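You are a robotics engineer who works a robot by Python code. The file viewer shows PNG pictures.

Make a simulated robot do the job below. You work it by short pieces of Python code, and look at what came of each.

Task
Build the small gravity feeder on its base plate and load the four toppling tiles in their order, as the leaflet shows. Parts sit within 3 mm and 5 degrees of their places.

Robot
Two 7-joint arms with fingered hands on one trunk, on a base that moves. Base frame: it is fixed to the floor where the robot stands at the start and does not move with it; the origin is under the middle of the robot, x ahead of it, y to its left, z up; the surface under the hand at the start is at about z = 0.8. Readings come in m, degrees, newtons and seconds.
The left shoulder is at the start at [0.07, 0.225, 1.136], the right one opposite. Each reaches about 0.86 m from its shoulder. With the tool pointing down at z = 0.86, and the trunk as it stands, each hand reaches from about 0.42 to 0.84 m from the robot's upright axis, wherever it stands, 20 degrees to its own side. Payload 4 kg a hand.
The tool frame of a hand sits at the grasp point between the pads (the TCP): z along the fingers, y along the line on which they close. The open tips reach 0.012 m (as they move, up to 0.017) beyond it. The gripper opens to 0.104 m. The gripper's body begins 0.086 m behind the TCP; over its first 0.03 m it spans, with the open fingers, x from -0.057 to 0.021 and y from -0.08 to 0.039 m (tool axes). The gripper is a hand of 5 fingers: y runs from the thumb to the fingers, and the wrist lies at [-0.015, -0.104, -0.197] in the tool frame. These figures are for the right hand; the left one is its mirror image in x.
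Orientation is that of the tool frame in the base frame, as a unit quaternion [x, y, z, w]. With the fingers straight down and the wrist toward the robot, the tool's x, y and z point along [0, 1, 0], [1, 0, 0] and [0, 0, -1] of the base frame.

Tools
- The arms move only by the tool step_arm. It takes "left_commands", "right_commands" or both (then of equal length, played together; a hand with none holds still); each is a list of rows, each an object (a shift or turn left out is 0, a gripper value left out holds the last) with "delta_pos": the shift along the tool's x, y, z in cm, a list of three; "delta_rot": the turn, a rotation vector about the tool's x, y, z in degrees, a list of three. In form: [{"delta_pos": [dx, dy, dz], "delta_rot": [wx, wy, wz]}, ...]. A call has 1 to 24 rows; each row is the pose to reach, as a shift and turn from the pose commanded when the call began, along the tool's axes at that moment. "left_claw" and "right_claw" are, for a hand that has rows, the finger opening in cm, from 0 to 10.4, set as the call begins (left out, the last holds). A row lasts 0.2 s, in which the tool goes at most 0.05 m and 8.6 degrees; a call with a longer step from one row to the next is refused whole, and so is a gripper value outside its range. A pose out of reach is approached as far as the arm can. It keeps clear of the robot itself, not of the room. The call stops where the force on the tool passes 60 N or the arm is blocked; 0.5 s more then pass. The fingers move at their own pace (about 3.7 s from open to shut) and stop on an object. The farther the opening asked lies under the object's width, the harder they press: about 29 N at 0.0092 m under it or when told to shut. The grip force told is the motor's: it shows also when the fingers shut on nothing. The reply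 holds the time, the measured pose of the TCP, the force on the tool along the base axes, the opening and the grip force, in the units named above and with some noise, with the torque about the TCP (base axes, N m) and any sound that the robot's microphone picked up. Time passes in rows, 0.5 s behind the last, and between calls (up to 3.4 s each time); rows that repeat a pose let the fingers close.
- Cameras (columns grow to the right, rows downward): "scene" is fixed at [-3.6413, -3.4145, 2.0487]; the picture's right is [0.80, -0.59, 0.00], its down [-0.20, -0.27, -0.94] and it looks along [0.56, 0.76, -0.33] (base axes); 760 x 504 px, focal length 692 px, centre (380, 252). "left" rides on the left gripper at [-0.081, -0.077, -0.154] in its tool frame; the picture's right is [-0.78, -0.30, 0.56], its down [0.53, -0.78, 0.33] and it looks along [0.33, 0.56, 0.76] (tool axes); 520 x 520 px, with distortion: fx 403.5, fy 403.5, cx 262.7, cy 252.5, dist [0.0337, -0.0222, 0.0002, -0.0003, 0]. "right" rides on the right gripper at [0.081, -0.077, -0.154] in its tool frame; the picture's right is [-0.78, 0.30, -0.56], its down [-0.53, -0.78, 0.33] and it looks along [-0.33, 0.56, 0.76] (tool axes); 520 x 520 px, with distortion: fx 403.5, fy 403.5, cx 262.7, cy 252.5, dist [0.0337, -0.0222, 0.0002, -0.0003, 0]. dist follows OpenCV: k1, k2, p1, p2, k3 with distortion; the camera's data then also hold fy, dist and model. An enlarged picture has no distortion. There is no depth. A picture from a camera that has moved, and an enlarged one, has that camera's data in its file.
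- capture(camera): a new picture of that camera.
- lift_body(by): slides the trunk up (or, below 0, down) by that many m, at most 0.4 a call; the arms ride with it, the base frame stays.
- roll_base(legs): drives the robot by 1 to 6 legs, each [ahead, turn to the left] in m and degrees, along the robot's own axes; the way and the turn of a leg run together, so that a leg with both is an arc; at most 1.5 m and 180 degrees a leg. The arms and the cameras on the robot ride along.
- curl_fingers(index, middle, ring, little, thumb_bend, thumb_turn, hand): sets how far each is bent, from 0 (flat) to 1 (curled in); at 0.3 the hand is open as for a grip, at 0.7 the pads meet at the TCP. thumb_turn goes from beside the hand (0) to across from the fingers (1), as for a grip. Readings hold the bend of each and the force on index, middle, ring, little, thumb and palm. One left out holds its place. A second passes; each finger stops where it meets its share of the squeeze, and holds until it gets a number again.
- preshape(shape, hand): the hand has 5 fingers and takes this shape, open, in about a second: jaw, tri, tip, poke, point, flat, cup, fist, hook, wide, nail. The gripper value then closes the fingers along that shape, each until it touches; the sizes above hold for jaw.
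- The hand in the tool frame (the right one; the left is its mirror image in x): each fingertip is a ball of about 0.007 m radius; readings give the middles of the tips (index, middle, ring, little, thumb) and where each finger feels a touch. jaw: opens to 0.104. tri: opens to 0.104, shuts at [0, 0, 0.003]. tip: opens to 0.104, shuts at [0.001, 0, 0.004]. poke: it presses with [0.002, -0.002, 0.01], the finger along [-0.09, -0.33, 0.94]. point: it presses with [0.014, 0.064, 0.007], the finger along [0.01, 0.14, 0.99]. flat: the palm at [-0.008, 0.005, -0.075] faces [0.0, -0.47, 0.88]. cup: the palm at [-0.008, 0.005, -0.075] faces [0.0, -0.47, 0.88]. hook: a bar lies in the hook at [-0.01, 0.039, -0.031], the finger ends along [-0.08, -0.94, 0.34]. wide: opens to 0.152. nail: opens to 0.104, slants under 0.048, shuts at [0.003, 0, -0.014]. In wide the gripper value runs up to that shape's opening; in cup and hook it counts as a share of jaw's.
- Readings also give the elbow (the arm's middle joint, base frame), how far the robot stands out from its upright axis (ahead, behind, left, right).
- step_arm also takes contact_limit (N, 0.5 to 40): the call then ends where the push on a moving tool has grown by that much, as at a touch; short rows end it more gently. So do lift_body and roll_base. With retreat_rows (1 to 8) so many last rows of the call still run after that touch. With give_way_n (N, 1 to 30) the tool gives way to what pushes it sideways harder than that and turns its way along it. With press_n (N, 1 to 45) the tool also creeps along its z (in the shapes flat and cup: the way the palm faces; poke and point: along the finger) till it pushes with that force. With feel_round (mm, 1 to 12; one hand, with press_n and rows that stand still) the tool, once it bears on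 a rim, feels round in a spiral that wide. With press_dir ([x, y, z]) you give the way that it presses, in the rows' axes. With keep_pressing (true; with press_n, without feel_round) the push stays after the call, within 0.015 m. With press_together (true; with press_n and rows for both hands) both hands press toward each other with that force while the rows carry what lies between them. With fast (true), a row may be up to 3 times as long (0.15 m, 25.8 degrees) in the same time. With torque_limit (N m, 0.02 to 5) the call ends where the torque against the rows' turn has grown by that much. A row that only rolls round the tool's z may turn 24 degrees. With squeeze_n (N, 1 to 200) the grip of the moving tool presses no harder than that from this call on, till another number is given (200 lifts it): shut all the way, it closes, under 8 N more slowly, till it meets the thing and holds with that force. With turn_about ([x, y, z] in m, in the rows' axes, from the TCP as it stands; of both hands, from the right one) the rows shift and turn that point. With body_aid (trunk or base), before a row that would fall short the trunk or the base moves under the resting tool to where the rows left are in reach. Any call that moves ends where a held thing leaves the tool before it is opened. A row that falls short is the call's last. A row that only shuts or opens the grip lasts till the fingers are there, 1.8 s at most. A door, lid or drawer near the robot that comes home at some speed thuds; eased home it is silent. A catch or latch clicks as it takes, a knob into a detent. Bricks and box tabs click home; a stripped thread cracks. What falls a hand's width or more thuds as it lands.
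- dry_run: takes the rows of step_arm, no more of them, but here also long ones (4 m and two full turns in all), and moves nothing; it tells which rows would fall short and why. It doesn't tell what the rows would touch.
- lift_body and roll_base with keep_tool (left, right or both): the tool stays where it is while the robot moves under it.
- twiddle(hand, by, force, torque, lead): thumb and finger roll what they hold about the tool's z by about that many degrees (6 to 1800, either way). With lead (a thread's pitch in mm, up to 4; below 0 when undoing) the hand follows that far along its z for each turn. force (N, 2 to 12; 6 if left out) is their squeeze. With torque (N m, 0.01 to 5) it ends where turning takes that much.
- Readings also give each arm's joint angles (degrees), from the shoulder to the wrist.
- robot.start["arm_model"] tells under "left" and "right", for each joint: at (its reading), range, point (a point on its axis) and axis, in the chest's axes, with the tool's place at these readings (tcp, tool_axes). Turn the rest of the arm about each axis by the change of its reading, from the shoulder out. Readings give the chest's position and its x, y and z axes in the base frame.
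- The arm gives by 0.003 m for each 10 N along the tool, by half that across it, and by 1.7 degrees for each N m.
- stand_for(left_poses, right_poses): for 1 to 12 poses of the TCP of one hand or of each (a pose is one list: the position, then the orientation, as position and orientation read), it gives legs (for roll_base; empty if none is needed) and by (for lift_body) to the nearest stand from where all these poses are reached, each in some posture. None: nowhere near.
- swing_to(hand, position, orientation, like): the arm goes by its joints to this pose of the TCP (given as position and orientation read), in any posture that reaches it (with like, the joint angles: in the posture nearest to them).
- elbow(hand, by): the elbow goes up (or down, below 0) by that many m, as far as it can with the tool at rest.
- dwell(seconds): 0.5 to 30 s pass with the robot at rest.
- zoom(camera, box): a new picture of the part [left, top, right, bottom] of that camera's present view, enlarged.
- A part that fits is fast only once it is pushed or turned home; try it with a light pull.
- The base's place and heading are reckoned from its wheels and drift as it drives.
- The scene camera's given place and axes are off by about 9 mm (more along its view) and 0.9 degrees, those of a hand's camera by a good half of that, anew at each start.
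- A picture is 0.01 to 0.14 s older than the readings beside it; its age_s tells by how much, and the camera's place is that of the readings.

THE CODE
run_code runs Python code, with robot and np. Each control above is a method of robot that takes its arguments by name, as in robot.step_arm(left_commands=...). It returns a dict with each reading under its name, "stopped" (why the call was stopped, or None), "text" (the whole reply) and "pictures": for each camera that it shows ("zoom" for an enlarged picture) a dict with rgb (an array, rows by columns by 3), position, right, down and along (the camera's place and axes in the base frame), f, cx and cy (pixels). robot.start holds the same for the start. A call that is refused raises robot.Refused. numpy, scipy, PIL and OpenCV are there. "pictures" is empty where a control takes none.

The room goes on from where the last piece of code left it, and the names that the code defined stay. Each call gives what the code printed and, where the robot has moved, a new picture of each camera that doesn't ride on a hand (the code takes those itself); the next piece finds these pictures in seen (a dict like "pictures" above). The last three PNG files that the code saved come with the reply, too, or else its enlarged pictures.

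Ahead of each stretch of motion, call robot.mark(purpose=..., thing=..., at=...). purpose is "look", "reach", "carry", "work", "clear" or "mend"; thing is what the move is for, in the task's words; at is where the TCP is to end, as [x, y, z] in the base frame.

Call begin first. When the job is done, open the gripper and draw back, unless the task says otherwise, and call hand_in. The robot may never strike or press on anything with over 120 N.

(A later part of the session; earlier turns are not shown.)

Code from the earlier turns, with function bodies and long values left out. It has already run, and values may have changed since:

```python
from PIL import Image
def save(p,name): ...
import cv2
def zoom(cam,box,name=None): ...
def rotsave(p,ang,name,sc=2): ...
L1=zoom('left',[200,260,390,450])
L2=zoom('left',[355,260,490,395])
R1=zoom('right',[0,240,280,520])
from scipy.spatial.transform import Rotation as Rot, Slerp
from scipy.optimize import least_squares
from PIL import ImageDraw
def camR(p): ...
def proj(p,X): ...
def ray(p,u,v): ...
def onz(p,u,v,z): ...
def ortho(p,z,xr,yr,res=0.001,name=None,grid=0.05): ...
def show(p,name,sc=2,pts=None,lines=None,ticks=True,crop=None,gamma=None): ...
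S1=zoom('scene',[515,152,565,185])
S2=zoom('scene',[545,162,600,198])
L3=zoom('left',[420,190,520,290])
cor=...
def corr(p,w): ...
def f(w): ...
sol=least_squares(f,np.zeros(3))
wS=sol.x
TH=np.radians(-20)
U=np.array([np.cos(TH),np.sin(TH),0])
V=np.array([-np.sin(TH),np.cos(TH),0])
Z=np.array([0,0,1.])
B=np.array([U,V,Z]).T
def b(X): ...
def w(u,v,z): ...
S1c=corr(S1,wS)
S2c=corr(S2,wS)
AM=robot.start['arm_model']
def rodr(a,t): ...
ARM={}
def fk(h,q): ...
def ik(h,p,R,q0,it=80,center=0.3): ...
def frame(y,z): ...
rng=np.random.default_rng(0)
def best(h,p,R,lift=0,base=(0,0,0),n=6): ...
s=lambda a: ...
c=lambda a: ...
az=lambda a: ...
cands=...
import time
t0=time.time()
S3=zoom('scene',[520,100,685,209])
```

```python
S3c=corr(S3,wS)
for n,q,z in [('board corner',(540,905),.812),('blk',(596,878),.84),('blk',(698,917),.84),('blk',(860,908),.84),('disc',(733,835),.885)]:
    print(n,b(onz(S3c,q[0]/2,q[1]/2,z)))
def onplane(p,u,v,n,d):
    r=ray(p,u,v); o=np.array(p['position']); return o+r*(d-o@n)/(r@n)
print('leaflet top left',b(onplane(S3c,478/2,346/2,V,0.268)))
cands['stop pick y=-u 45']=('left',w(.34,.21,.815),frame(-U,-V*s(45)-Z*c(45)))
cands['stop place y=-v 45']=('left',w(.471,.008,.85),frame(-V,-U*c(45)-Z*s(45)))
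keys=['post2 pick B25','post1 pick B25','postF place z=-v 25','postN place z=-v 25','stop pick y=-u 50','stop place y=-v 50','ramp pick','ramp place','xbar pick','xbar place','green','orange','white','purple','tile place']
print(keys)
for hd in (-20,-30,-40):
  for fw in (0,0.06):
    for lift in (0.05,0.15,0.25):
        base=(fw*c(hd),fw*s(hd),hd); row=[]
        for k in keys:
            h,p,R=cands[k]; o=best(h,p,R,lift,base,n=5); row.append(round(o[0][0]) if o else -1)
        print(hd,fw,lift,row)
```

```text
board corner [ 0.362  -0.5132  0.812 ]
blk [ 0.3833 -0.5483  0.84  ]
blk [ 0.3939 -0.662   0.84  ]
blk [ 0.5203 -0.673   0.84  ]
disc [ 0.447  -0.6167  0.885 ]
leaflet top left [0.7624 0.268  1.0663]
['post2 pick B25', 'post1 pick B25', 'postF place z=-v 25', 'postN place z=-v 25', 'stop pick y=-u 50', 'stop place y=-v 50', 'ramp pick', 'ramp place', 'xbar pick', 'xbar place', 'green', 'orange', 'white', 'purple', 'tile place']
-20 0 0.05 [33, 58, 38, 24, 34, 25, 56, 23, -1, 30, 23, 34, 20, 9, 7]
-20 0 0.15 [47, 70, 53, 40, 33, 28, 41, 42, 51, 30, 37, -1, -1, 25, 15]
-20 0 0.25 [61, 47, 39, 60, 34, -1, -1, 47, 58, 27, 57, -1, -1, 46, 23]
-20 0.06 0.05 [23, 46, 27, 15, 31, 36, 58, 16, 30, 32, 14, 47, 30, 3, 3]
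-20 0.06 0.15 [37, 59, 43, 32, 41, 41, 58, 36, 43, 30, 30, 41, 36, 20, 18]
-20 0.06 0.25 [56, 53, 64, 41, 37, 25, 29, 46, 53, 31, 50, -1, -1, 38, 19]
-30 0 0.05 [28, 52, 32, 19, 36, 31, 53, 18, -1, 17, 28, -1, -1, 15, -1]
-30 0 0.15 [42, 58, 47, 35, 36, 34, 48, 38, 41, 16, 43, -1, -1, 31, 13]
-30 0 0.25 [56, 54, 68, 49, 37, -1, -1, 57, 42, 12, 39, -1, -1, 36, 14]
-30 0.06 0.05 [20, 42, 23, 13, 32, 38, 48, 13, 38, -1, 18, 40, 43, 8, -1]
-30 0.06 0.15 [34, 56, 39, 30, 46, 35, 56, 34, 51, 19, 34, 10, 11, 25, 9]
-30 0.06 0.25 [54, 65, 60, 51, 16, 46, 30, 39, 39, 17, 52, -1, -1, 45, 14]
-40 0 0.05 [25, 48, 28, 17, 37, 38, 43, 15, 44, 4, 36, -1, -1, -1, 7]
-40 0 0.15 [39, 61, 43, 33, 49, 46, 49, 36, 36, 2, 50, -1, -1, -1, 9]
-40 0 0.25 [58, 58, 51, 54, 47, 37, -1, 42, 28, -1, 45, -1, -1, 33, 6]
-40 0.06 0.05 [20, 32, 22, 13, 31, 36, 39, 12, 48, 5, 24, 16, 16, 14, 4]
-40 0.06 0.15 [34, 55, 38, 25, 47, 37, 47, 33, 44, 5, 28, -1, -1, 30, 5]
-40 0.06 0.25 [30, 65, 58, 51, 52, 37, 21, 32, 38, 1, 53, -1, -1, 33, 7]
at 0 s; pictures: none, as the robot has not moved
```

```python
def simpath(h,poses,q0,lift,base,verbose=True):
    Rb=Rot.from_euler('z',base[2],degrees=True).as_matrix(); o=np.array([base[0],base[1],1.1367+lift])
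    q=np.array(q0,float); p0,R0_,_,_=fk(h,q)
    for n,p,R in poses:
        p1=Rb.T@(p-o); R1_=Rb.T@R; sl=Slerp([0,1],Rot.from_matrix([R0_,R1_])); me=0; mm=999
        for t in np.linspace(0,1,16)[1:]:
            q,e,mg,P=ik(h,p0+(p1-p0)*t,sl(t).as_matrix(),q,it=14); me=max(me,e); mm=min(mm,mg)
        if verbose: print('%-24s err %.3f minmargin %3.0f end %3.0f'%(n,me,mm,mg),q.round(),'elbow',b(Rb@P[3]+o).round(2))
        p0,R0_=p1,R1_
    return q
C=lambda k:(k,)+cands[k][1:]
for hd in (-20,-14):
    base=(0.05*c(hd/2),0.05*s(hd/2),hd); print(hd)
    simpath('left',[C(k) for k in ['post2 pick B25','postF place z=-v 25','post1 pick B25','postN place z=-v 25','stop pick y=-u 50','stop place y=-v 50','ramp pick','ramp place']],ARM['left']['at'],0.14,base)
    simpath('right',[C(k) for k in ['xbar pick','xbar place','green','tile place','orange','tile place','white','tile place','purple','tile place']],ARM['right']['at'],0.14,base)
rs=[robot.capture(camera='left') for i in range(4)]
print(rs[0].keys())
for r in rs: print(r['pictures']['left']['position'],r['pictures']['left']['along'],r.get('left_position'),r.get('left_orientation'))
H1=zoom('scene',[515,98,560,140]); show(H1,'z1.png',sc=1.5,gamma=0.7)
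```

```text
-20
post2 pick B25           err 0.000 minmargin  17 end  36 [ 31.  71. -75. 108.  94. -19. -86.] elbow [0.19 0.54 1.17]
postF place z=-v 25      err 0.000 minmargin  38 end  42 [ -6.  33. -13. 102.  90. -37.   8.] elbow [0.11 0.41 1.  ]
post1 pick B25           err 0.000 minmargin  45 end  52 [   3.   47.   -9.   86.   88.  -63. -108.] elbow [0.15 0.47 1.05]
postN place z=-v 25      err 0.000 minmargin  31 end  31 [-23.  24.   1. 113.  85. -45.   3.] elbow [0.02 0.37 0.99]
stop pick y=-u 50        err 0.023 minmargin   0 end   0 [  11.   48.  -38.   92.  102.  -96. -172.] elbow [0.18 0.47 1.06]
stop place y=-v 50       err 0.000 minmargin   6 end  32 [ 49.  14. -67.  58. 104. -83. -46.] elbow [0.37 0.29 1.07]
ramp pick                err 0.000 minmargin  35 end  60 [ 11.  56. -11.  62.  90. -48. -28.] elbow [0.17 0.51 1.1 ]
ramp place               err 0.000 minmargin  30 end  35 [-13.  39. -43. 109.  37.  36. -64.] elbow [0.08 0.43 1.02]
xbar pick                err 0.214 minmargin   0 end   0 [-66. 141.  31. 108. -19.  -7.  99.] elbow [ 0.37 -0.42  1.37]
xbar place               err 0.292 minmargin   0 end   0 [-66. 147.  46. 107.  67.  -7.  31.] elbow [ 0.38 -0.38  1.38]
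green                    err 0.268 minmargin   0 end   0 [-66. 127.   8. 119. -64. -33. 172.] elbow [ 0.31 -0.48  1.34]
tile place               err 0.364 minmargin   0 end   0 [-66. 147.  53. 125.  50. -93. 133.] elbow [ 0.38 -0.38  1.38]
orange                   err 0.331 minmargin   0 end   0 [-66. 147.  18.  64.  34.  47.  83.] elbow [ 0.38 -0.39  1.37]
tile place               err 0.364 minmargin   0 end   0 [-66. 147.  53. 125.  50. -93. 133.] elbow [ 0.38 -0.38  1.38]
white                    err 0.342 minmargin   0 end   0 [-66. 145.  33.  70.  46.  15.  92.] elbow [ 0.38 -0.4   1.37]
tile place               err 0.364 minmargin   0 end   0 [-66. 147.  53. 125.  50. -93. 133.] elbow [ 0.38 -0.38  1.38]
purple                   err 0.448 minmargin   0 end   0 [ -66.  147.   33.  144.    1. -115.  172.] elbow [ 0.38 -0.39  1.38]
tile place               err 0.438 minmargin   0 end   0 [-66. 147.  53. 125.  50. -93. 133.] elbow [ 0.38 -0.38  1.38]
-14
post2 pick B25           err 0.000 minmargin  17 end  40 [ 35.  63. -74. 104.  90. -26. -84.] elbow [0.16 0.54 1.14]
postF place z=-v 25      err 0.000 minmargin  41 end  46 [  2.  31. -22.  98.  88. -37.   9.] elbow [0.11 0.41 0.99]
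post1 pick B25           err 0.000 minmargin  48 end  52 [  14.   44.  -21.   82.   87.  -63. -107.] elbow [0.15 0.47 1.05]
postN place z=-v 25      err 0.000 minmargin  33 end  33 [-15.  28. -10. 111.  84. -42.   6.] elbow [0.02 0.39 0.99]
stop pick y=-u 50        err 0.021 minmargin   0 end   0 [  22.   44.  -49.   88.  102.  -97. -172.] elbow [0.17 0.47 1.05]
stop place y=-v 50       err 0.000 minmargin   6 end  27 [ 52.   4. -70.  47. 104. -85. -50.] elbow [0.36 0.27 1.08]
ramp pick                err 0.000 minmargin  33 end  56 [ 25.  51. -23.  58.  87. -49. -28.] elbow [0.17 0.51 1.09]
ramp place               err 0.000 minmargin  33 end  37 [-10.  33. -43. 107.  23.  30. -52.] elbow [0.04 0.41 0.99]
xbar pick                err 0.195 minmargin   0 end   0 [-66. 133.  27. 111. -31.  -9. 109.] elbow [ 0.39 -0.41  1.36]
xbar place               err 0.240 minmargin   0 end   0 [-66. 147.  44. 108.  61.  -7.  37.] elbow [ 0.42 -0.34  1.38]
green                    err 0.218 minmargin   0 end   0 [-66. 118.   5. 119. -68. -33. 172.] elbow [ 0.32 -0.48  1.32]
tile place               err 0.318 minmargin   0 end   0 [-66. 147.  50. 126.  51. -92. 134.] elbow [ 0.42 -0.34  1.38]
orange                   err 0.286 minmargin   0 end   0 [-66. 147.  11.  66.  41.  48.  77.] elbow [ 0.42 -0.35  1.37]
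tile place               err 0.318 minmargin   0 end   0 [-66. 147.  50. 126.  51. -92. 134.] elbow [ 0.42 -0.34  1.38]
white                    err 0.338 minmargin   0 end   0 [-66. 133.  36.  75.  42.  13.  91.] elbow [ 0.39 -0.41  1.36]
tile place               err 0.318 minmargin   0 end   0 [-66. 147.  50. 126.  51. -92. 134.] elbow [ 0.42 -0.34  1.38]
purple                   err 0.438 minmargin   0 end   0 [ -66.  147.   31.  144.    1. -115.  172.] elbow [ 0.42 -0.35  1.38]
tile place               err 0.424 minmargin   0 end   0 [-66. 147.  50. 126.  51. -92. 134.] elbow [ 0.42 -0.34  1.38]
dict_keys(['stopped', 'text', 'taken', 'pictures'])
[0.5067 0.0984 1.2737] [ 0.5546  0.3343 -0.762 ] None None
[0.5067 0.0984 1.2737] [ 0.5546  0.3343 -0.762 ] None None
[0.5067 0.0984 1.2737] [ 0.5546  0.3343 -0.762 ] None None
[0.5067 0.0984 1.2737] [ 0.5546  0.3343 -0.762 ] None None
at 0 s; pictures: z1.png
```

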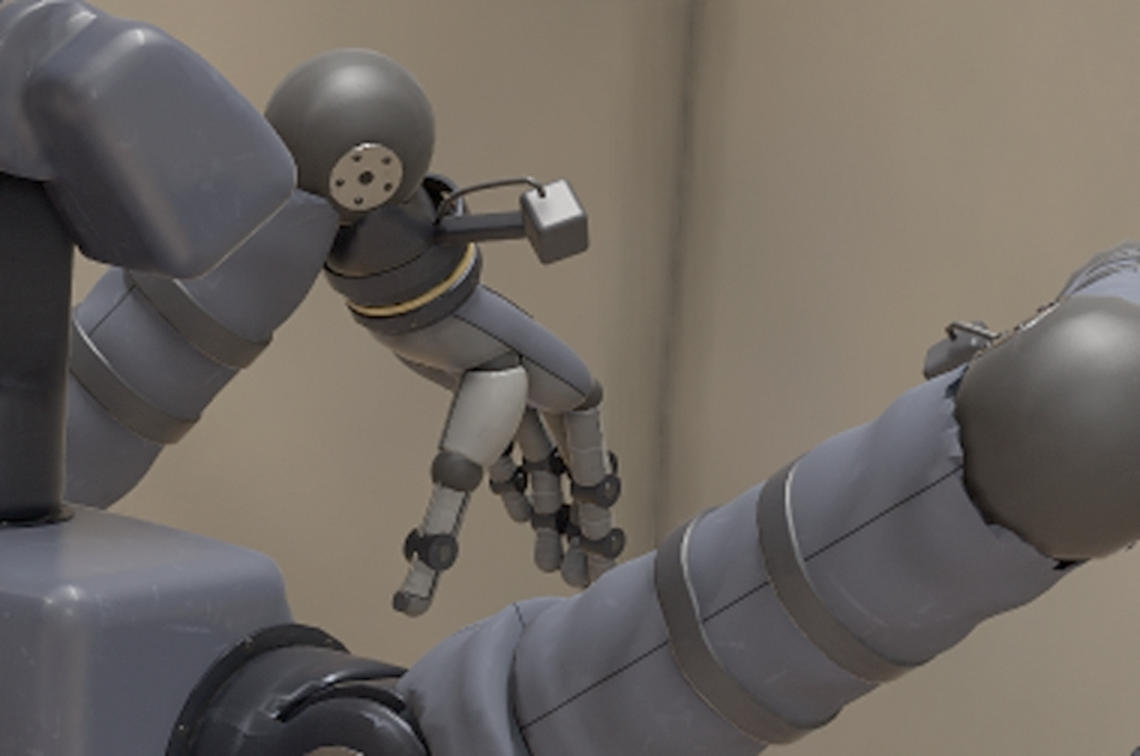

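```python
ST=dict(robot.start)
def upd(r,quiet=False):
    for k,v in r.items():
        if k not in('pictures',): ST[k]=v
    if r.get('stopped'): print('STOPPED:',r['stopped'])
    return r
def pose(h): return np.array(ST[h+'_position']),Rot.from_quat(ST[h+'_orientation']).as_matrix()
robot.mark(purpose='reach',thing='first post',at=list(map(float,w(.455,.269,.812))))
r=upd(robot.lift_body(by=0.14))
La=robot.capture(camera='left')['pictures']['left']; Ra=robot.capture(camera='right')['pictures']['right']
STa=dict(ST)
r=upd(robot.roll_base(legs=[[0.05,-19]]))
print(r['text'])
Lb=robot.capture(camera='left')['pictures']['left']; Rb=robot.capture(camera='right')['pictures']['right']
STb=dict(ST)
Image.fromarray(np.hstack([La['rgb'],Ra['rgb']])).save('z1.png');Image.fromarray(np.hstack([Lb['rgb'],Rb['rgb']])).save('z2.png')
```

```text
t: 4.3
left_position: [0.6591, -0.0213, 1.2568]
left_orientation: [0.811, 0.585, 0.0, 0.001]
left_force: [-0.3, -0.1, -0.7]
left_wrist_torque: [-0.02, -0.01, -0.02]
left_width: 0.1036
left_grip_force: 0.0
left_shape: jaw
left_bend: [0.3, 0.3, 0.3, 0.3, 0.3, 0.97]
left_finger forces: [0.1, 0.0, 0.0, 0.0, 0.0, 0.1]
left_fingertips: [[-0.0057, 0.0583, 0.0028], [0.0113, 0.0581, 0.0034], [0.0277, 0.0601, 0.0004], [0.0432, 0.057, -0.0193], [0.0001, -0.0595, 0.0018]]
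left_joint angles: [76.3, 26.7, -34.5, 98.6, 45.5, -115.2, 38.8]
left_elbow: [0.5096, 0.2209, 1.2232]
right_position: [0.3849, -0.4469, 1.2487]
right_orientation: [0.811, 0.585, 0.0, 0.0]
right_force: [0.2, 1.1, 1.0]
right_wrist_torque: [0.0, -0.01, 0.01]
right_width: 0.1038
right_grip_force: 0.1
right_shape: jaw
right_bend: [0.3, 0.3, 0.3, 0.3, 0.3, 0.97]
right_finger forces: [0.0, 0.0, 0.0, 0.0, 0.0, 0.1]
right_fingertips: [[0.0054, 0.0579, 0.0029], [-0.0102, 0.0593, 0.0038], [-0.0279, 0.0588, -0.0003], [-0.0427, 0.0567, -0.0194], [0.0005, -0.0594, 0.0021]]
right_joint angles: [-2.4, 122.4, 20.0, 122.2, 100.4, -57.6, 45.7]
right_elbow: [-0.0183, -0.5124, 1.4579]
trunk travel left (down, up): [-0.771, 0.169]
robot x, y, heading: [0.0464, -0.0065, -18.2]
stands out: [0.66, 0.27, 0.441, 0.581]
chest position: [0.0491, -0.0076, 1.2771]
chest axes: [[0.9487, -0.3162, -0.0001], [0.3162, 0.9487, 0.0001], [0.0001, -0.0002, 1.0]]
at 4 s; pictures: scene, z1.png, z2.png
```

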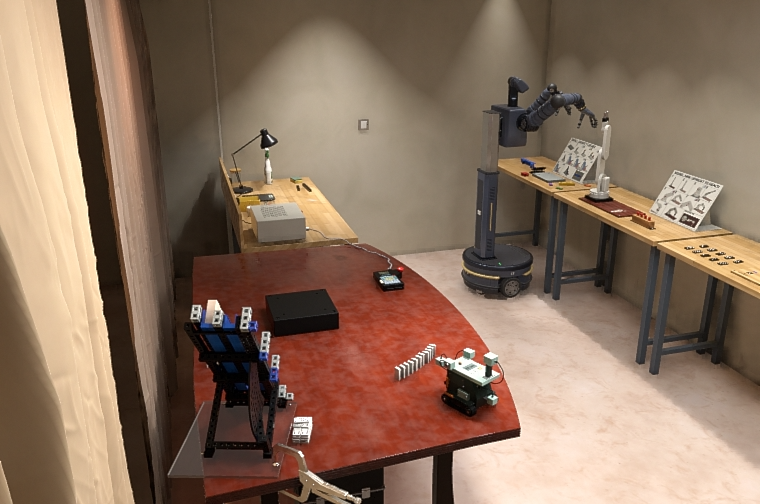

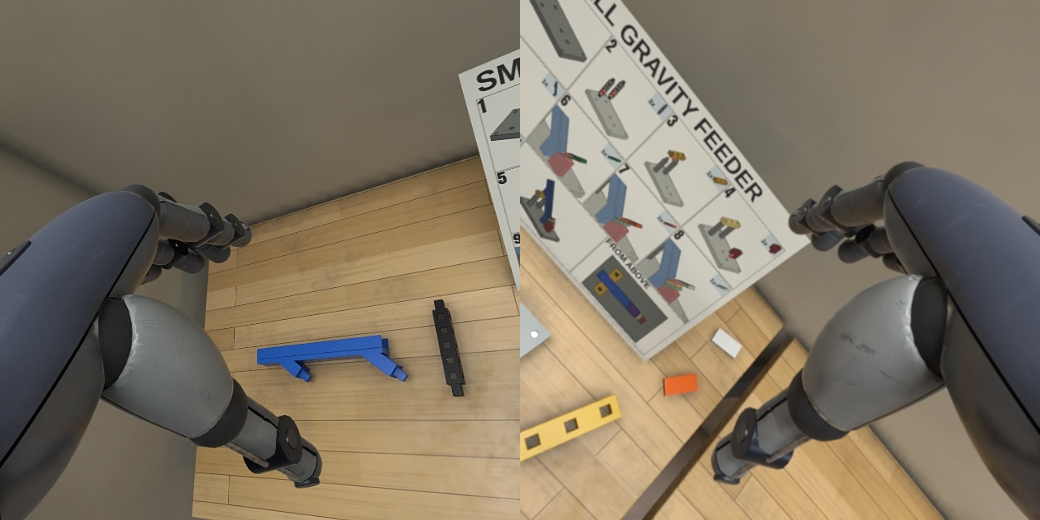

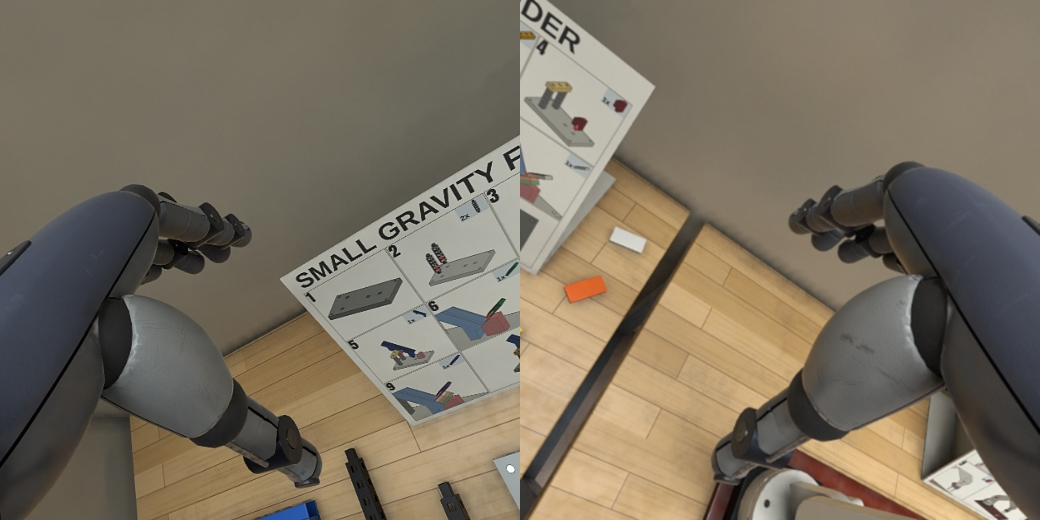

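```python
pa=zoom('left',[395,195,510,310]); rotsave(pa,-28,'z1.png',sc=1)
pb=zoom('left',[355,300,455,400]); rotsave(pb,-28,'z2.png',sc=1)
pc=zoom('left',[385,340,480,435]); rotsave(pc,-28,'z3.png',sc=1)
Image.fromarray(np.hstack([np.array(Image.open('z%d.png'%i)) for i in (1,2,3)])).save('z4.png')
import os
for i in (1,2,3): os.remove('z%d.png'%i)
def path(p0,R0,wps,step=0.035,astep=7.5,n=None,ease=True):
    """flowing path through waypoints [(p,R)] -> list of (p,R)"""
    P=[np.array(p0)]+[np.array(x[0]) for x in wps]; Rs=Rot.from_matrix([R0]+[x[1] for x in wps])
    d=[max(np.linalg.norm(P[i+1]-P[i])/step,np.degrees((Rs[i].inv()*Rs[i+1]).magnitude())/astep,1e-3) for i in range(len(wps))]
    T=np.r_[0,np.cumsum(d)]
    N=n or max(1,int(np.ceil(T[-1]+(1 if ease and T[-1]>2 else 0))))
    wt=np.ones(N)
    if ease and N>3: wt[0]=wt[-1]=0.5
    ts=np.minimum(np.cumsum(wt)/wt.sum()*T[-1],T[-1]); sl=Slerp(T,Rs); P=np.array(P)
    from scipy.interpolate import PchipInterpolator
    ip=PchipInterpolator(T,P) if len(wps)>1 else (lambda t:P[0]+(P[1]-P[0])*t/T[-1])
    return [(ip(t),sl(t).as_matrix()) for t in ts]
def torows(p0,R0,pts):
    return [dict(delta_pos=[float(x) for x in 100*R0.T@(p-p0)],delta_rot=[float(x) for x in np.degrees(Rot.from_matrix(R0.T@R).as_rotvec())]) for p,R in pts]
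def mk(left=None,right=None,step=0.035,astep=7.5,n=None,hold=0):
    d={h:x for h,x in (('left',left),('right',right)) if x}
    N=n or max(len(path(*pose(h),x,step,astep)) for h,x in d.items())
    out={}
    for h,x in d.items():
        rows=torows(*pose(h),path(*pose(h),x,step,astep,n=N)); out[h+'_commands']=rows+[rows[-1]]*hold
    return out
def dry(**k):
    a=mk(**k); r=robot.dry_run(**a); print([len(v) for v in a.values()],r['text']); return r
def brief(h):
    p,R=pose(h); print(h,'t',ST['t'],'pos(b)',b(p),'F(b)',b(ST[h+'_force']).round(1),'T',b(ST[h+'_wrist_torque']).round(2),'w',ST[h+'_width'],'grip',ST[h+'_grip_force'],'ff',ST[h+'_finger forces'],'\n  q',ST[h+'_joint angles'],'elbow',b(ST[h+'_elbow']).round(3),'chest z',ST['chest position'][2])
def go(left=None,right=None,step=0.035,astep=7.5,n=None,hold=0,**kw):
    r=upd(robot.step_arm(**mk(left,right,step,astep,n,hold),**kw))
    for h,x in (('left',left),('right',right)):
        if x:
            brief(h); p,R=pose(h); print('  err mm',(b(p-x[-1][0])*1e3).round(1),'deg',np.degrees(b(Rot.from_matrix(R@x[-1][1].T).as_rotvec())).round(2))
    for l in r['text'].split('\n'):
        if not l.startswith(('left_','right_','t:','trunk','robot x','stands','chest')): print(l)
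    return r
def virt(h,p,R):
    sg=1 if h=='right' else -1
    return dict(position=p+R@np.array([0.081*sg,-0.077,-0.154]),right=R@np.array([-.776,.296*sg,-.557*sg]),down=R@np.array([-.534*sg,-.777,.332]),along=R@np.array([-.335*sg,.555,.761]),f=403.5,cx=262.7,cy=252.5)
Rpick=frame(-V,U*s(25)-Z*c(25))
key=np.array([w(.43,.142,.82),w(.511,.143,.82),w(.511,.143,.96),w(.43,.143,.96),w(.471,.051,.82),w(.471,.008,.82),w(.395,-.045,.82),w(.546,-.045,.82),w(.497,-.145,.82),w(.48,.269,.82),w(.55,.365,.82),w(.34,.21,.82)])
for a_,tl,p in [(65,0,w(.497,-.145,.95)),(90,0,w(.47,-.1,.95)),(85,20,w(.47,-.08,.92)),(100,20,w(.5,-.06,.92))]:
    R=frame(az(a_)*c(tl)+Z*s(tl),-Z*c(tl)+az(a_)*s(tl)); vc=virt('right',p,R); print(a_,b(vc['position']),proj(vc,key).round().tolist())
vc=virt('left',w(.42,.269,.93),Rpick); print(b(vc['position']),proj(vc,key).round().tolist())
dry(left=[(w(.42,.269,.93),Rpick)])
```

```text
65 [ 0.391  -0.1806  1.104 ] [[97.0, 25.0], [183.0, 62.0], [262.0, -72.0], [153.0, -150.0], [138.0, 125.0], [135.0, 168.0], [17.0, 205.0], [219.0, 244.0], [160.0, 362.0], [157.0, -41.0], [215.0, -62.0], [-11.0, -86.0]]
90 [ 0.389 -0.177  1.104] [[231.0, 122.0], [292.0, 170.0], [397.0, 86.0], [325.0, 13.0], [233.0, 210.0], [216.0, 246.0], [104.0, 245.0], [266.0, 342.0], [166.0, 442.0], [299.0, 86.0], [352.0, 82.0], [183.0, 26.0]]
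85 [ 0.3784 -0.1975  1.0384] [[170.0, 176.0], [238.0, 219.0], [333.0, 118.0], [260.0, 55.0], [192.0, 260.0], [183.0, 298.0], [57.0, 309.0], [259.0, 396.0], [177.0, 549.0], [224.0, 146.0], [268.0, 143.0], [105.0, 91.0]]
100 [ 0.4419 -0.1972  1.0384] [[190.0, 195.0], [253.0, 247.0], [356.0, 149.0], [284.0, 80.0], [189.0, 273.0], [166.0, 307.0], [22.0, 284.0], [224.0, 428.0], [63.0, 573.0], [259.0, 181.0], [309.0, 189.0], [148.0, 114.0]]
[0.2815 0.346  1.0353] [[324.0, 191.0], [276.0, 254.0], [121.0, 241.0], [154.0, 155.0], [266.0, 157.0], [254.0, 131.0], [273.0, 37.0], [214.0, 154.0], [211.0, 75.0], [353.0, 366.0], [350.0, 543.0], [459.0, 160.0]]
[14] every row is in reach
left fingertips at the last pose, as now bent (base frame): [[0.463, 0.056, 0.926], [0.477, 0.05, 0.932], [0.49, 0.044, 0.943], [0.496, 0.045, 0.967], [0.507, 0.164, 0.93]]
at 4 s; pictures: scene, z4.png
```

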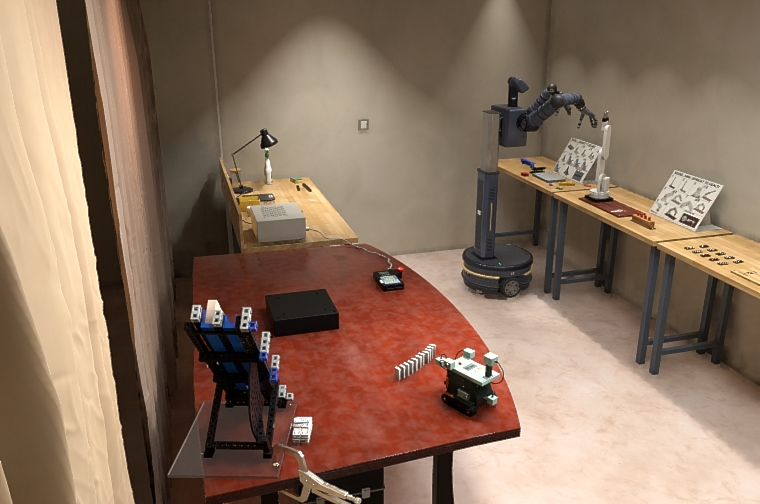

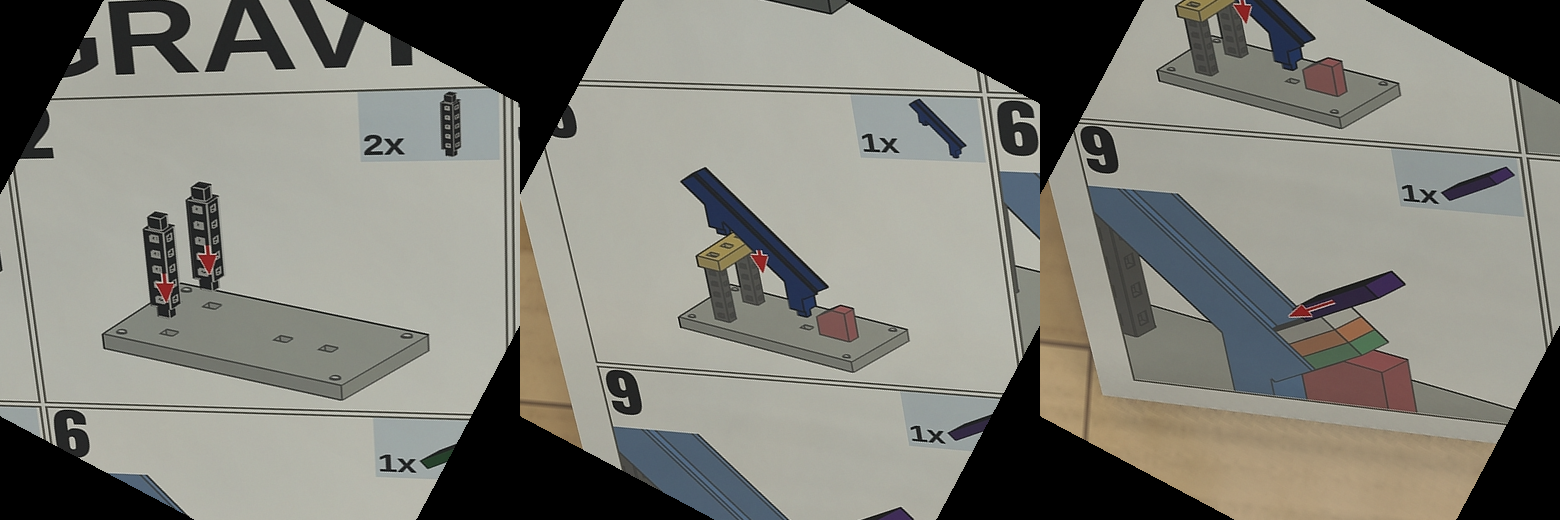

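```python
def drylong(h,ps):
    r=robot.dry_run(**{h+'_commands':torows(*pose(h),ps)}); print(r['text'].split('fingertips at')[0]); return r
Rhov=frame(az(85)*c(10)+Z*s(10),-Z*c(10)+az(85)*s(10)); phov=w(.485,-.085,.93)
vc=virt('right',phov,Rhov); print(b(vc['position']),proj(vc,key).round().tolist())
K=lambda k:cands[k][1:]
r=drylong('right',[(phov,Rhov),K('xbar pick'),K('xbar place'),K('green'),K('tile place'),K('orange'),K('tile place'),K('white'),K('tile place'),K('purple')])
print(r.keys())
r=drylong('left',[K(k) for k in ['post2 pick B25','postF place z=-v 25','post1 pick B25','postN place z=-v 25','stop pick y=-u 50']])
r=drylong('left',[K(k) for k in ['post2 pick B25','stop pick y=-u 50','stop place y=-v 50','ramp pick','ramp place']])
```

```text
[ 0.3954 -0.1801  1.0683] [[178.0, 136.0], [246.0, 181.0], [346.0, 81.0], [267.0, 10.0], [192.0, 225.0], [178.0, 264.0], [49.0, 273.0], [246.0, 362.0], [147.0, 497.0], [242.0, 100.0], [292.0, 97.0], [115.0, 42.0]]
right hand would fall short: row 1, 2, 3, 4, 5, 6, 7, 8, 9, 10 (row 1: joint 1, 5 at its end (1 is at the shoulder); short by 0.043 m and 9.0 degrees; another posture of the arm reaches the last pose; with body_aid the robot looks for a place from which the rows are in reach)
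right 
dict_keys(['stopped', 'text', 'right hand would fall short', 'right fingertips at the last pose, as now bent (base frame)', 'pictures'])
left hand would fall short: row 5 (row 5: joint 3, 5 at its end (1 is at the shoulder); short by 0.107 m and 150.0 degrees; another posture of the arm reaches the last pose; with body_aid the robot looks for a place from which the rows are in reach)
left 
every row is in reach
left
at 4 s; pictures: scene
```

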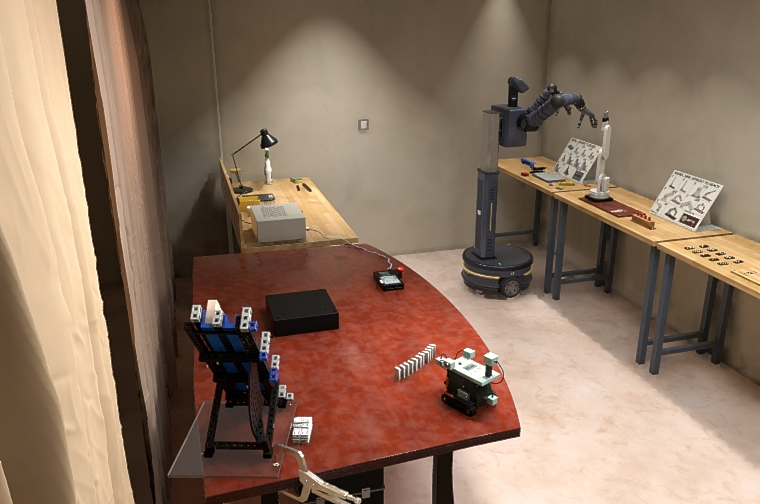

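```python
def curbase():
    cp=ST['chest position']; ax=ST['chest axes'][0]; return (cp[0],cp[1],np.degrees(np.arctan2(ax[1],ax[0]))),cp[2]-1.1367
def world(h,q):
    base,lift=curbase(); Rb=Rot.from_euler('z',base[2],degrees=True).as_matrix(); o=np.array([base[0],base[1],1.1367+lift])
    x,R,P,A=fk(h,q); return Rb@x+o,Rb@R,P@Rb.T+o
def ikw(h,p,R,q0,**k):
    base,lift=curbase(); Rb=Rot.from_euler('z',base[2],degrees=True).as_matrix(); o=np.array([base[0],base[1],1.1367+lift])
    return ik(h,Rb.T@(p-o),Rb.T@R,q0,**k)[:3]
def jpath(h,q1):
    q0=np.array(ST[h+'_joint angles'])
    for t in np.linspace(0,1,9):
        x,R,P=world(h,q0+(q1-q0)*t); print('tcp',b(x).round(2),'wrist',b(P[5]).round(2),'elbow',b(P[3]).round(2))
qh,e,mg=ikw('right',phov,Rhov,[20,60,-50,95,80,-30,-20]); print(qh,e,mg); jpath('right',qh)
base,lift=curbase()
simpath('right',[C(k) for k in ['xbar pick','xbar place','green','tile place','orange','tile place','white','tile place','purple','tile place']],qh,lift,base);
```

```text
[ 34.8749  48.6388 -51.1466 109.6609  87.1552 -56.9749 -44.1034] 1.5595917300745393e-16 34.33914843977678
tcp [ 0.51 -0.29  1.25] wrist [ 0.41 -0.31  1.45] elbow [ 0.16 -0.49  1.46]
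tcp [ 0.51 -0.33  1.22] wrist [ 0.41 -0.36  1.42] elbow [ 0.15 -0.51  1.41]
tcp [ 0.51 -0.35  1.17] wrist [ 0.42 -0.39  1.37] elbow [ 0.14 -0.53  1.36]
tcp [ 0.51 -0.35  1.12] wrist [ 0.43 -0.41  1.32] elbow [ 0.15 -0.54  1.31]
tcp [ 0.51 -0.33  1.07] wrist [ 0.44 -0.41  1.27] elbow [ 0.16 -0.54  1.25]
tcp [ 0.51 -0.29  1.02] wrist [ 0.46 -0.39  1.21] elbow [ 0.18 -0.53  1.2 ]
tcp [ 0.51 -0.23  0.98] wrist [ 0.47 -0.35  1.17] elbow [ 0.21 -0.51  1.16]
tcp [ 0.5  -0.16  0.95] wrist [ 0.48 -0.29  1.13] elbow [ 0.24 -0.48  1.12]
tcp [ 0.48 -0.08  0.93] wrist [ 0.49 -0.22  1.11] elbow [ 0.27 -0.45  1.1 ]
xbar pick                err 0.000 minmargin  35 end  42 [ 24.  48. -53. 102.  66. -47. -29.] elbow [ 0.24 -0.45  1.07]
xbar place               err 0.000 minmargin  35 end  35 [ 54.  12. -73.  94.  65. -63. -16.] elbow [ 0.39 -0.26  1.09]
green                    err 0.000 minmargin  25 end  29 [ -1.  73. -50. 115.  51. -13.  32.] elbow [ 0.14 -0.52  1.17]
tile place               err 0.000 minmargin  14 end  15 [   8.   -8.  -47.  106.  -40. -100.   29.] elbow [ 0.18 -0.15  0.96]
orange                   err 0.000 minmargin  18 end  40 [ 43.  28. -35.  42.  89. -74. -55.] elbow [ 0.34 -0.35  1.07]
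tile place               err 0.000 minmargin   2 end   2 [  31.    7.  -69.  106.  -11. -113.   56.] elbow [ 0.3  -0.23  1.  ]
white                    err 0.000 minmargin   8 end  41 [ 43.  26. -36.  43.  80. -47. -21.] elbow [ 0.35 -0.34  1.07]
tile place               err 0.000 minmargin   2 end   2 [  30.    6.  -68.  106.  -13. -113.   55.] elbow [ 0.29 -0.23  0.99]
purple                   err 0.000 minmargin   6 end  18 [-26.  25. -33. 126. -27. -60.  88.] elbow [ 0.01 -0.34  1.  ]
tile place               err 0.000 minmargin  13 end  13 [  5. -10. -45. 106. -42. -98.  26.] elbow [ 0.17 -0.14  0.96]
at 4 s; pictures: none, as the robot has not moved
```

```python
def mark(purpose,thing,at): robot.mark(purpose=purpose,thing=thing,at=[float(x) for x in at])
lw=[(w(.42,.269,.93),Rpick)]; rw=[(w(.50,-.17,1.2),frame(az(25),-Z))]
r=dry(left=lw,right=rw)
if r['text'].startswith('every'):
    mark('reach','first post',w(.455,.269,.812))
    upd(robot.preshape(shape='tri',hand='left')); print(ST['left_fingertips'],ST['left_bend'])
    go(left=lw,right=rw,left_claw=4.4); print(ST['left_fingertips'],ST['left_bend'])
    jpath('right',qh)
    Lc=robot.capture(camera='left')['pictures']['left']; Rc=robot.capture(camera='right')['pictures']['right']
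    Image.fromarray(np.hstack([Lc['rgb'],Rc['rgb']])).save('z1.png')
```

```text
[14, 14] every row is in reach
left fingertips at the last pose, as now bent (base frame): [[0.463, 0.056, 0.926], [0.477, 0.05, 0.932], [0.49, 0.044, 0.943], [0.496, 0.045, 0.967], [0.507, 0.164, 0.93]]
right fingertips at the last pose, as now bent (base frame): [[0.469, -0.319, 1.197], [0.471, -0.336, 1.196], [0.473, -0.353, 1.2], [0.472, -0.368, 1.219], [0.353, -0.335, 1.198]]
[[-0.008, 0.0577, 0.0027], [0.0085, 0.0591, 0.0042], [0.0253, -0.0064, -0.0518], [0.0362, -0.009, -0.0548], [0.0001, -0.0595, 0.0018]] [0.31, 0.3, 0.93, 0.92, 0.3, 0.97]
left t 8.6 pos(b) [0.4188 0.2699 0.9292] F(b) [ 0.  -0.1  0.2] T [-0.03 -0.   -0.03] w 0.0452 grip 0.2 ff [0.0, 0.1, 0.1, 0.0, 0.0, 0.0] 
  q [12.9, 83.0, -44.3, 127.7, 87.8, -30.2, -70.6] elbow [0.131 0.563 1.226] chest z 1.2772
  err mm [-1.2  0.9 -0.8] deg [-0.03  0.11 -0.19]
right t 8.6 pos(b) [ 0.4997 -0.1694  1.199 ] F(b) [-0.1 -0.4 -0.6] T [-0.03 -0.01  0.02] w 0.1038 grip 0.1 ff [0.1, 0.0, 0.1, 0.1, 0.1, 0.0] 
  q [-18.3, 130.8, 31.1, 129.2, 99.6, -41.1, 42.7] elbow [ 0.218 -0.454  1.482] chest z 1.2772
  err mm [-0.3  0.6 -1. ] deg [-0.11  0.04 -0.22]
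left joints allow a turn about the tool's z of: [210.0, -10.0]
right joints allow a turn about the tool's z of: [90.0, -160.0]
[[-0.0084, 0.0287, 0.0038], [0.0085, 0.0288, 0.0029], [0.0253, -0.0065, -0.0554], [0.0364, -0.0074, -0.0623], [0.0005, -0.0295, 0.0022]] [0.53, 0.53, 0.95, 0.96, 0.51, 1.0]
tcp [ 0.5  -0.17  1.2 ] wrist [ 0.41 -0.23  1.4 ] elbow [ 0.22 -0.45  1.48]
tcp [ 0.51 -0.24  1.19] wrist [ 0.42 -0.29  1.39] elbow [ 0.19 -0.49  1.44]
tcp [ 0.52 -0.29  1.17] wrist [ 0.42 -0.35  1.36] elbow [ 0.16 -0.52  1.39]
tcp [ 0.51 -0.32  1.13] wrist [ 0.42 -0.39  1.32] elbow [ 0.15 -0.54  1.34]
tcp [ 0.51 -0.32  1.08] wrist [ 0.43 -0.4   1.27] elbow [ 0.15 -0.54  1.28]
tcp [ 0.51 -0.29  1.03] wrist [ 0.44 -0.39  1.21] elbow [ 0.17 -0.53  1.22]
tcp [ 0.51 -0.23  0.98] wrist [ 0.46 -0.35  1.17] elbow [ 0.2  -0.52  1.17]
tcp [ 0.5  -0.16  0.95] wrist [ 0.48 -0.3   1.13] elbow [ 0.23 -0.49  1.12]
tcp [ 0.48 -0.08  0.93] wrist [ 0.49 -0.22  1.11] elbow [ 0.27 -0.45  1.1 ]
at 9 s; pictures: scene, z1.png
```

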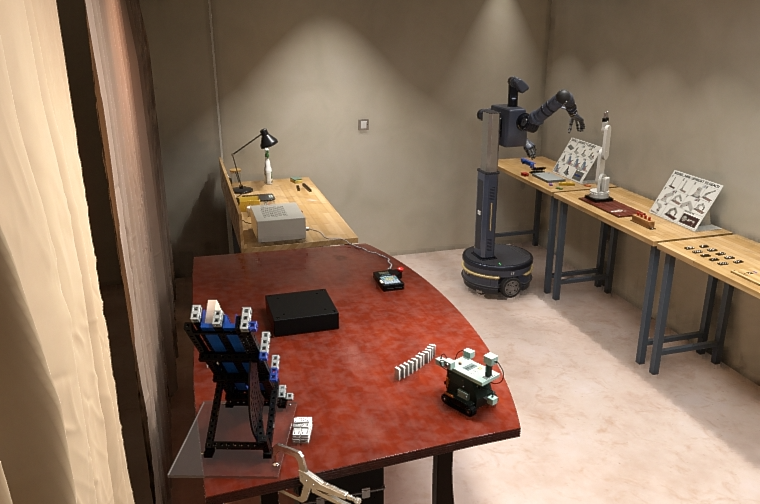

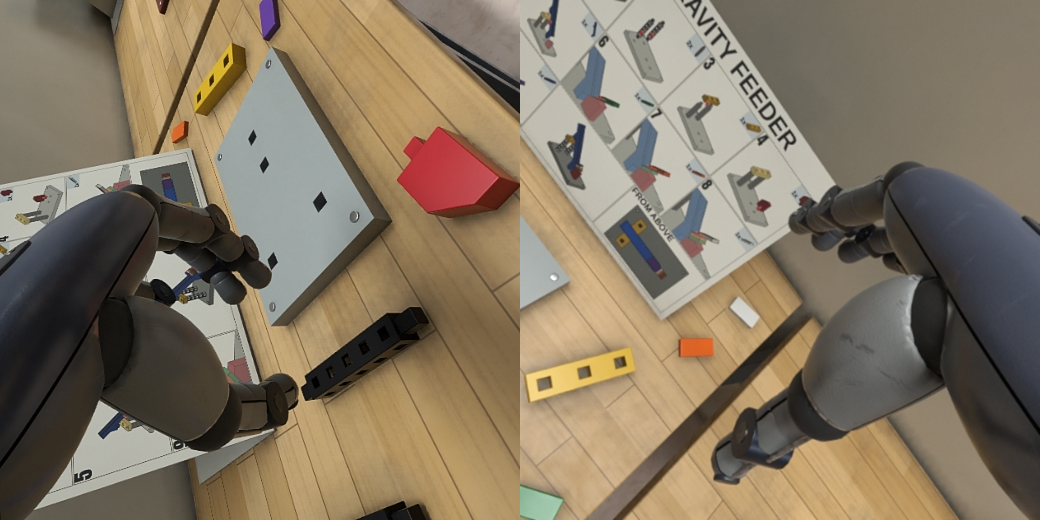

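```python
import datetime; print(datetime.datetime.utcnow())
VIEWS={}
def view(cam,name,k=3,box=(0,0,520,520)):
    """sharp undistorted mosaic"""
    f=403.5*k; W=int(520*k); cx,cy=262.7*k,252.5*k
    out=np.zeros((W,W,3),np.uint8); sz=520/k; x0,y0,x1,y1=box
    nx=max(1,int(np.ceil((x1-x0-8)/(sz-8)))); ny=max(1,int(np.ceil((y1-y0-8)/(sz-8)))); ps=[]
    for yy in np.linspace(y0,y1-sz,ny):
        for xx in np.linspace(x0,x1-sz,nx):
            xx=min(max(xx,0),520-sz); yy=min(max(yy,0),520-sz)
            p=zoom(cam,[xx,yy,xx+sz,yy+sz]); ps.append(p); a=f/p['f']
            M=np.array([[a,0,cx-0.5-a*(p['cx']-0.5)],[0,a,cy-0.5-a*(p['cy']-0.5)]])
            im=cv2.warpAffine(p['rgb'],M,(W,W),flags=cv2.INTER_CUBIC); m=np.zeros((520,520),np.uint8); m[3:-3,3:-3]=1
            m=cv2.warpAffine(m,M,(W,W),flags=cv2.INTER_NEAREST)>0; out[m]=im[m]
    v=dict(rgb=out,f=f,cx=cx,cy=cy,cam=cam,name=name,st=dict(ST),**{k_:np.mean([p[k_] for p in ps],0) for k_ in('position','right','down','along')})
    VIEWS[name]=v; return v
t0=time.time(); vRc=view('right','Rc',k=2.5); print(time.time()-t0)
mark('reach','crossbar',phov)
r=upd(robot.swing_to(hand='right',position=[float(x) for x in phov],orientation=[float(x) for x in Rot.from_matrix(Rhov).as_quat()],like=[float(x) for x in qh])); brief('right');brief('left')
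vL1=view('left','L1',k=2.85); vR1=view('right','R1',k=2.85)
save(vL1,'z1.png'); save(vR1,'z2.png'); print(time.time()-t0)
```

```text
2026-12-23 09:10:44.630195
4.320915222167969
Traceback (most recent call last):
  File "code18", line 20, in <module>
    r=upd(robot.swing_to(hand='right',position=[float(x) for x in phov],orientation=[float(x) for x in Rot.from_matrix(Rhov).as_quat()],like=[float(x) for x in qh])); brief('right');brief('left')
          ~~~~~~~~~~~~~~^^^^^^^^^^^^^^^^^^^^^^^^^^^^^^^^^^^^^^^^^^^^^^^^^^^^^^^^^^^^^^^^^^^^^^^^^^^^^^^^^^^^^^^^^^^^^^^^^^^^^^^^^^^^^^^^^^^^^^^^^^^^^^^^^^^^^^^^^^^^
Refused: it found no way there; nothing moved
at 9 s; pictures: scene, 060_zoom.png, 061_zoom.png, 062_zoom.png
```

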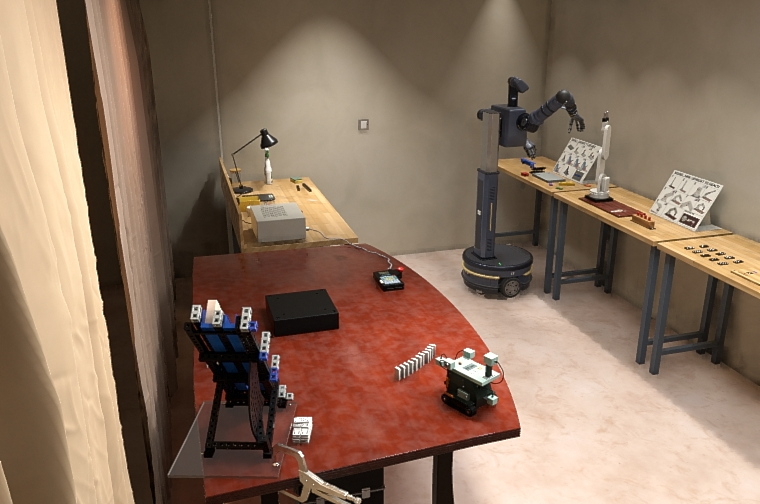

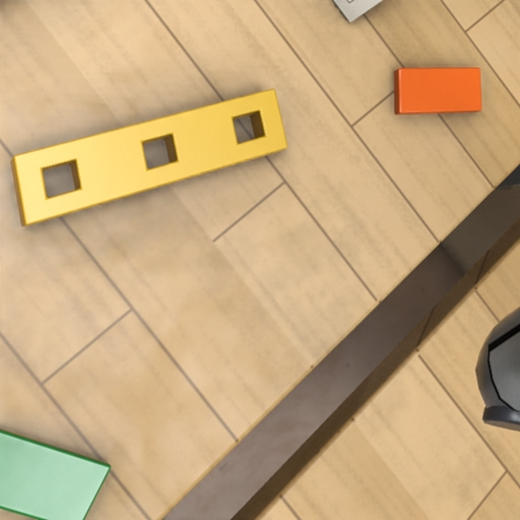

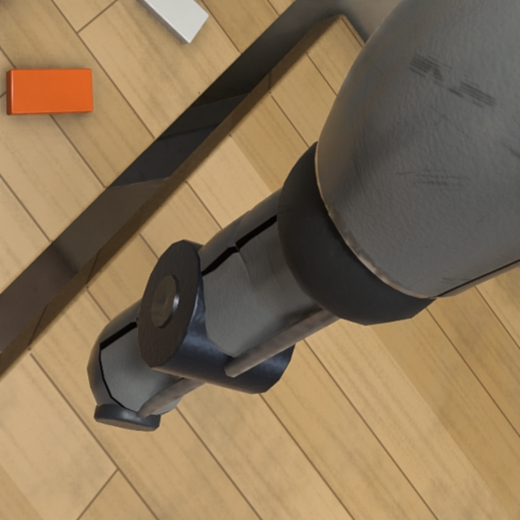

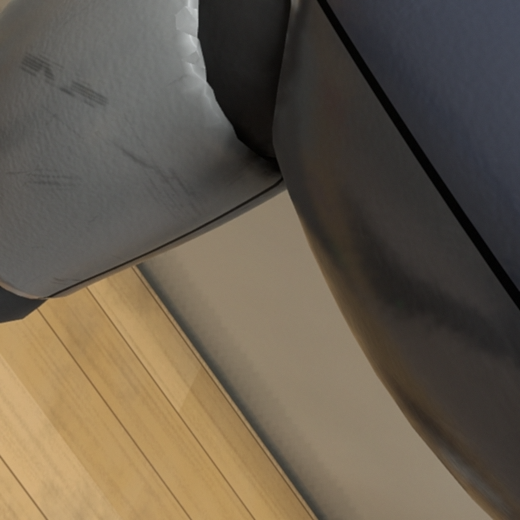

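```python
def bulge(h,q1):
    q0=np.array(ST[h+'_joint angles']); X=np.array([world(h,q0+(q1-q0)*t)[0] for t in np.linspace(0,1,21)])
    d=X[-1]-X[0]; t=np.clip((X-X[0])@d/(d@d),0,1); return np.linalg.norm(X-X[0]-t[:,None]*d,axis=1).max(), X[:,2].min()
for p in (phov,w(.485,-.11,.95)):
  for q0 in ([20,60,-50,95,80,-30,-20],[60,60,-90,105,100,-50,-40],[0,40,-10,105,80,-60,-60],[-20,20,20,105,60,-80,-60],[80,60,-110,105,120,-50,-40]):
    q,e,mg=ikw('right',p,Rhov,q0,center=0); print(q.round(),round(e,4),round(mg),bulge('right',q),b(world('right',q)[2][3]))
```

```text
[ 37.  50. -54. 110.  88. -55. -44.] 0.0 34 (np.float64(0.1771812151050094), np.float64(0.9300000000000002)) [ 0.2762 -0.4501  1.1039]
[ 60.  55. -85. 110. 100. -39. -46.] 0.0 34 (np.float64(0.1697238898551921), np.float64(0.9300000000000004)) [ 0.3107 -0.4676  1.1782]
[ 20.  35. -27. 110.  76. -76. -47.] 0.0 34 (np.float64(0.18813538426592255), np.float64(0.93)) [ 0.2395 -0.3895  1.0225]
[ 13.  16.  -9. 110.  63. -95. -55.] 0.0 20 (np.float64(0.20748922242456128), np.float64(0.9278074194059506)) [ 0.2181 -0.2976  0.9717]
[  77.   54. -105.  110.  110.  -29.  -50.] 0.0 34 (np.float64(0.16028809541678027), np.float64(0.9299999999999999)) [ 0.333  -0.4643  1.2253]
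[ 37.  54. -52. 111.  93. -57. -46.] 0.0 33 (np.float64(0.16791077196236515), np.float64(0.95)) [ 0.2672 -0.4663  1.1198]
[ 62.  60. -83. 111. 104. -42. -49.] 0.0 33 (np.float64(0.1643527178980499), np.float64(0.9499999999999995)) [ 0.2956 -0.4827  1.1919]
[ 20.  38. -23. 111.  80. -78. -47.] 0.0 33 (np.float64(0.17714380150910963), np.float64(0.9500000000000002)) [ 0.2369 -0.4052  1.033 ]
[ 14.  19.  -6. 111.  67. -98. -53.] 0.0 17 (np.float64(0.19589545269794015), np.float64(0.9491569182661452)) [ 0.2229 -0.3134  0.9781]
[  78.   59. -104.  111.  114.  -33.  -54.] 0.0 33 (np.float64(0.15816873957039818), np.float64(0.9499999999999998)) [ 0.3138 -0.4808  1.2352]
at 9 s; pictures: none, as the robot has not moved
```

```python
def swing(h,p,R,like=None):
    k={} if like is None else dict(like=[float(x) for x in like])
    r=upd(robot.swing_to(hand=h,position=[float(x) for x in p],orientation=[float(x) for x in Rot.from_matrix(R).as_quat()],**k)); brief(h); return r
ok=False
for p,q in [(phov,[60,55,-85,110,100,-39,-46]),(w(.485,-.11,.95),[62,60,-83,111,104,-42,-49]),(w(.485,-.11,.95),[78,59,-104,111,114,-33,-54])]:
    try:
        mark('reach','crossbar',p); swing('right',p,Rhov,q); ok=True; break
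    except robot.Refused as e: print(e)
if ok:
    vL1=view('left','L1',k=2.85); vR1=view('right','R1',k=2.85)
    save(vL1,'z1.png'); save(vR1,'z2.png')
```

```text
right t 12.4 pos(b) [ 0.4852 -0.0853  0.9302] F(b) [ 0.5 -0.6  0.4] T [-0.    0.03 -0.01] w 0.1038 grip 0.1 ff [0.0, 0.0, 0.1, 0.1, 0.0, 0.0] 
  q [57.9, 55.0, -81.3, 109.7, 98.6, -40.6, -45.0] elbow [ 0.308 -0.467  1.169] chest z 1.275
at 12 s; pictures: scene, z1.png, z2.png
```

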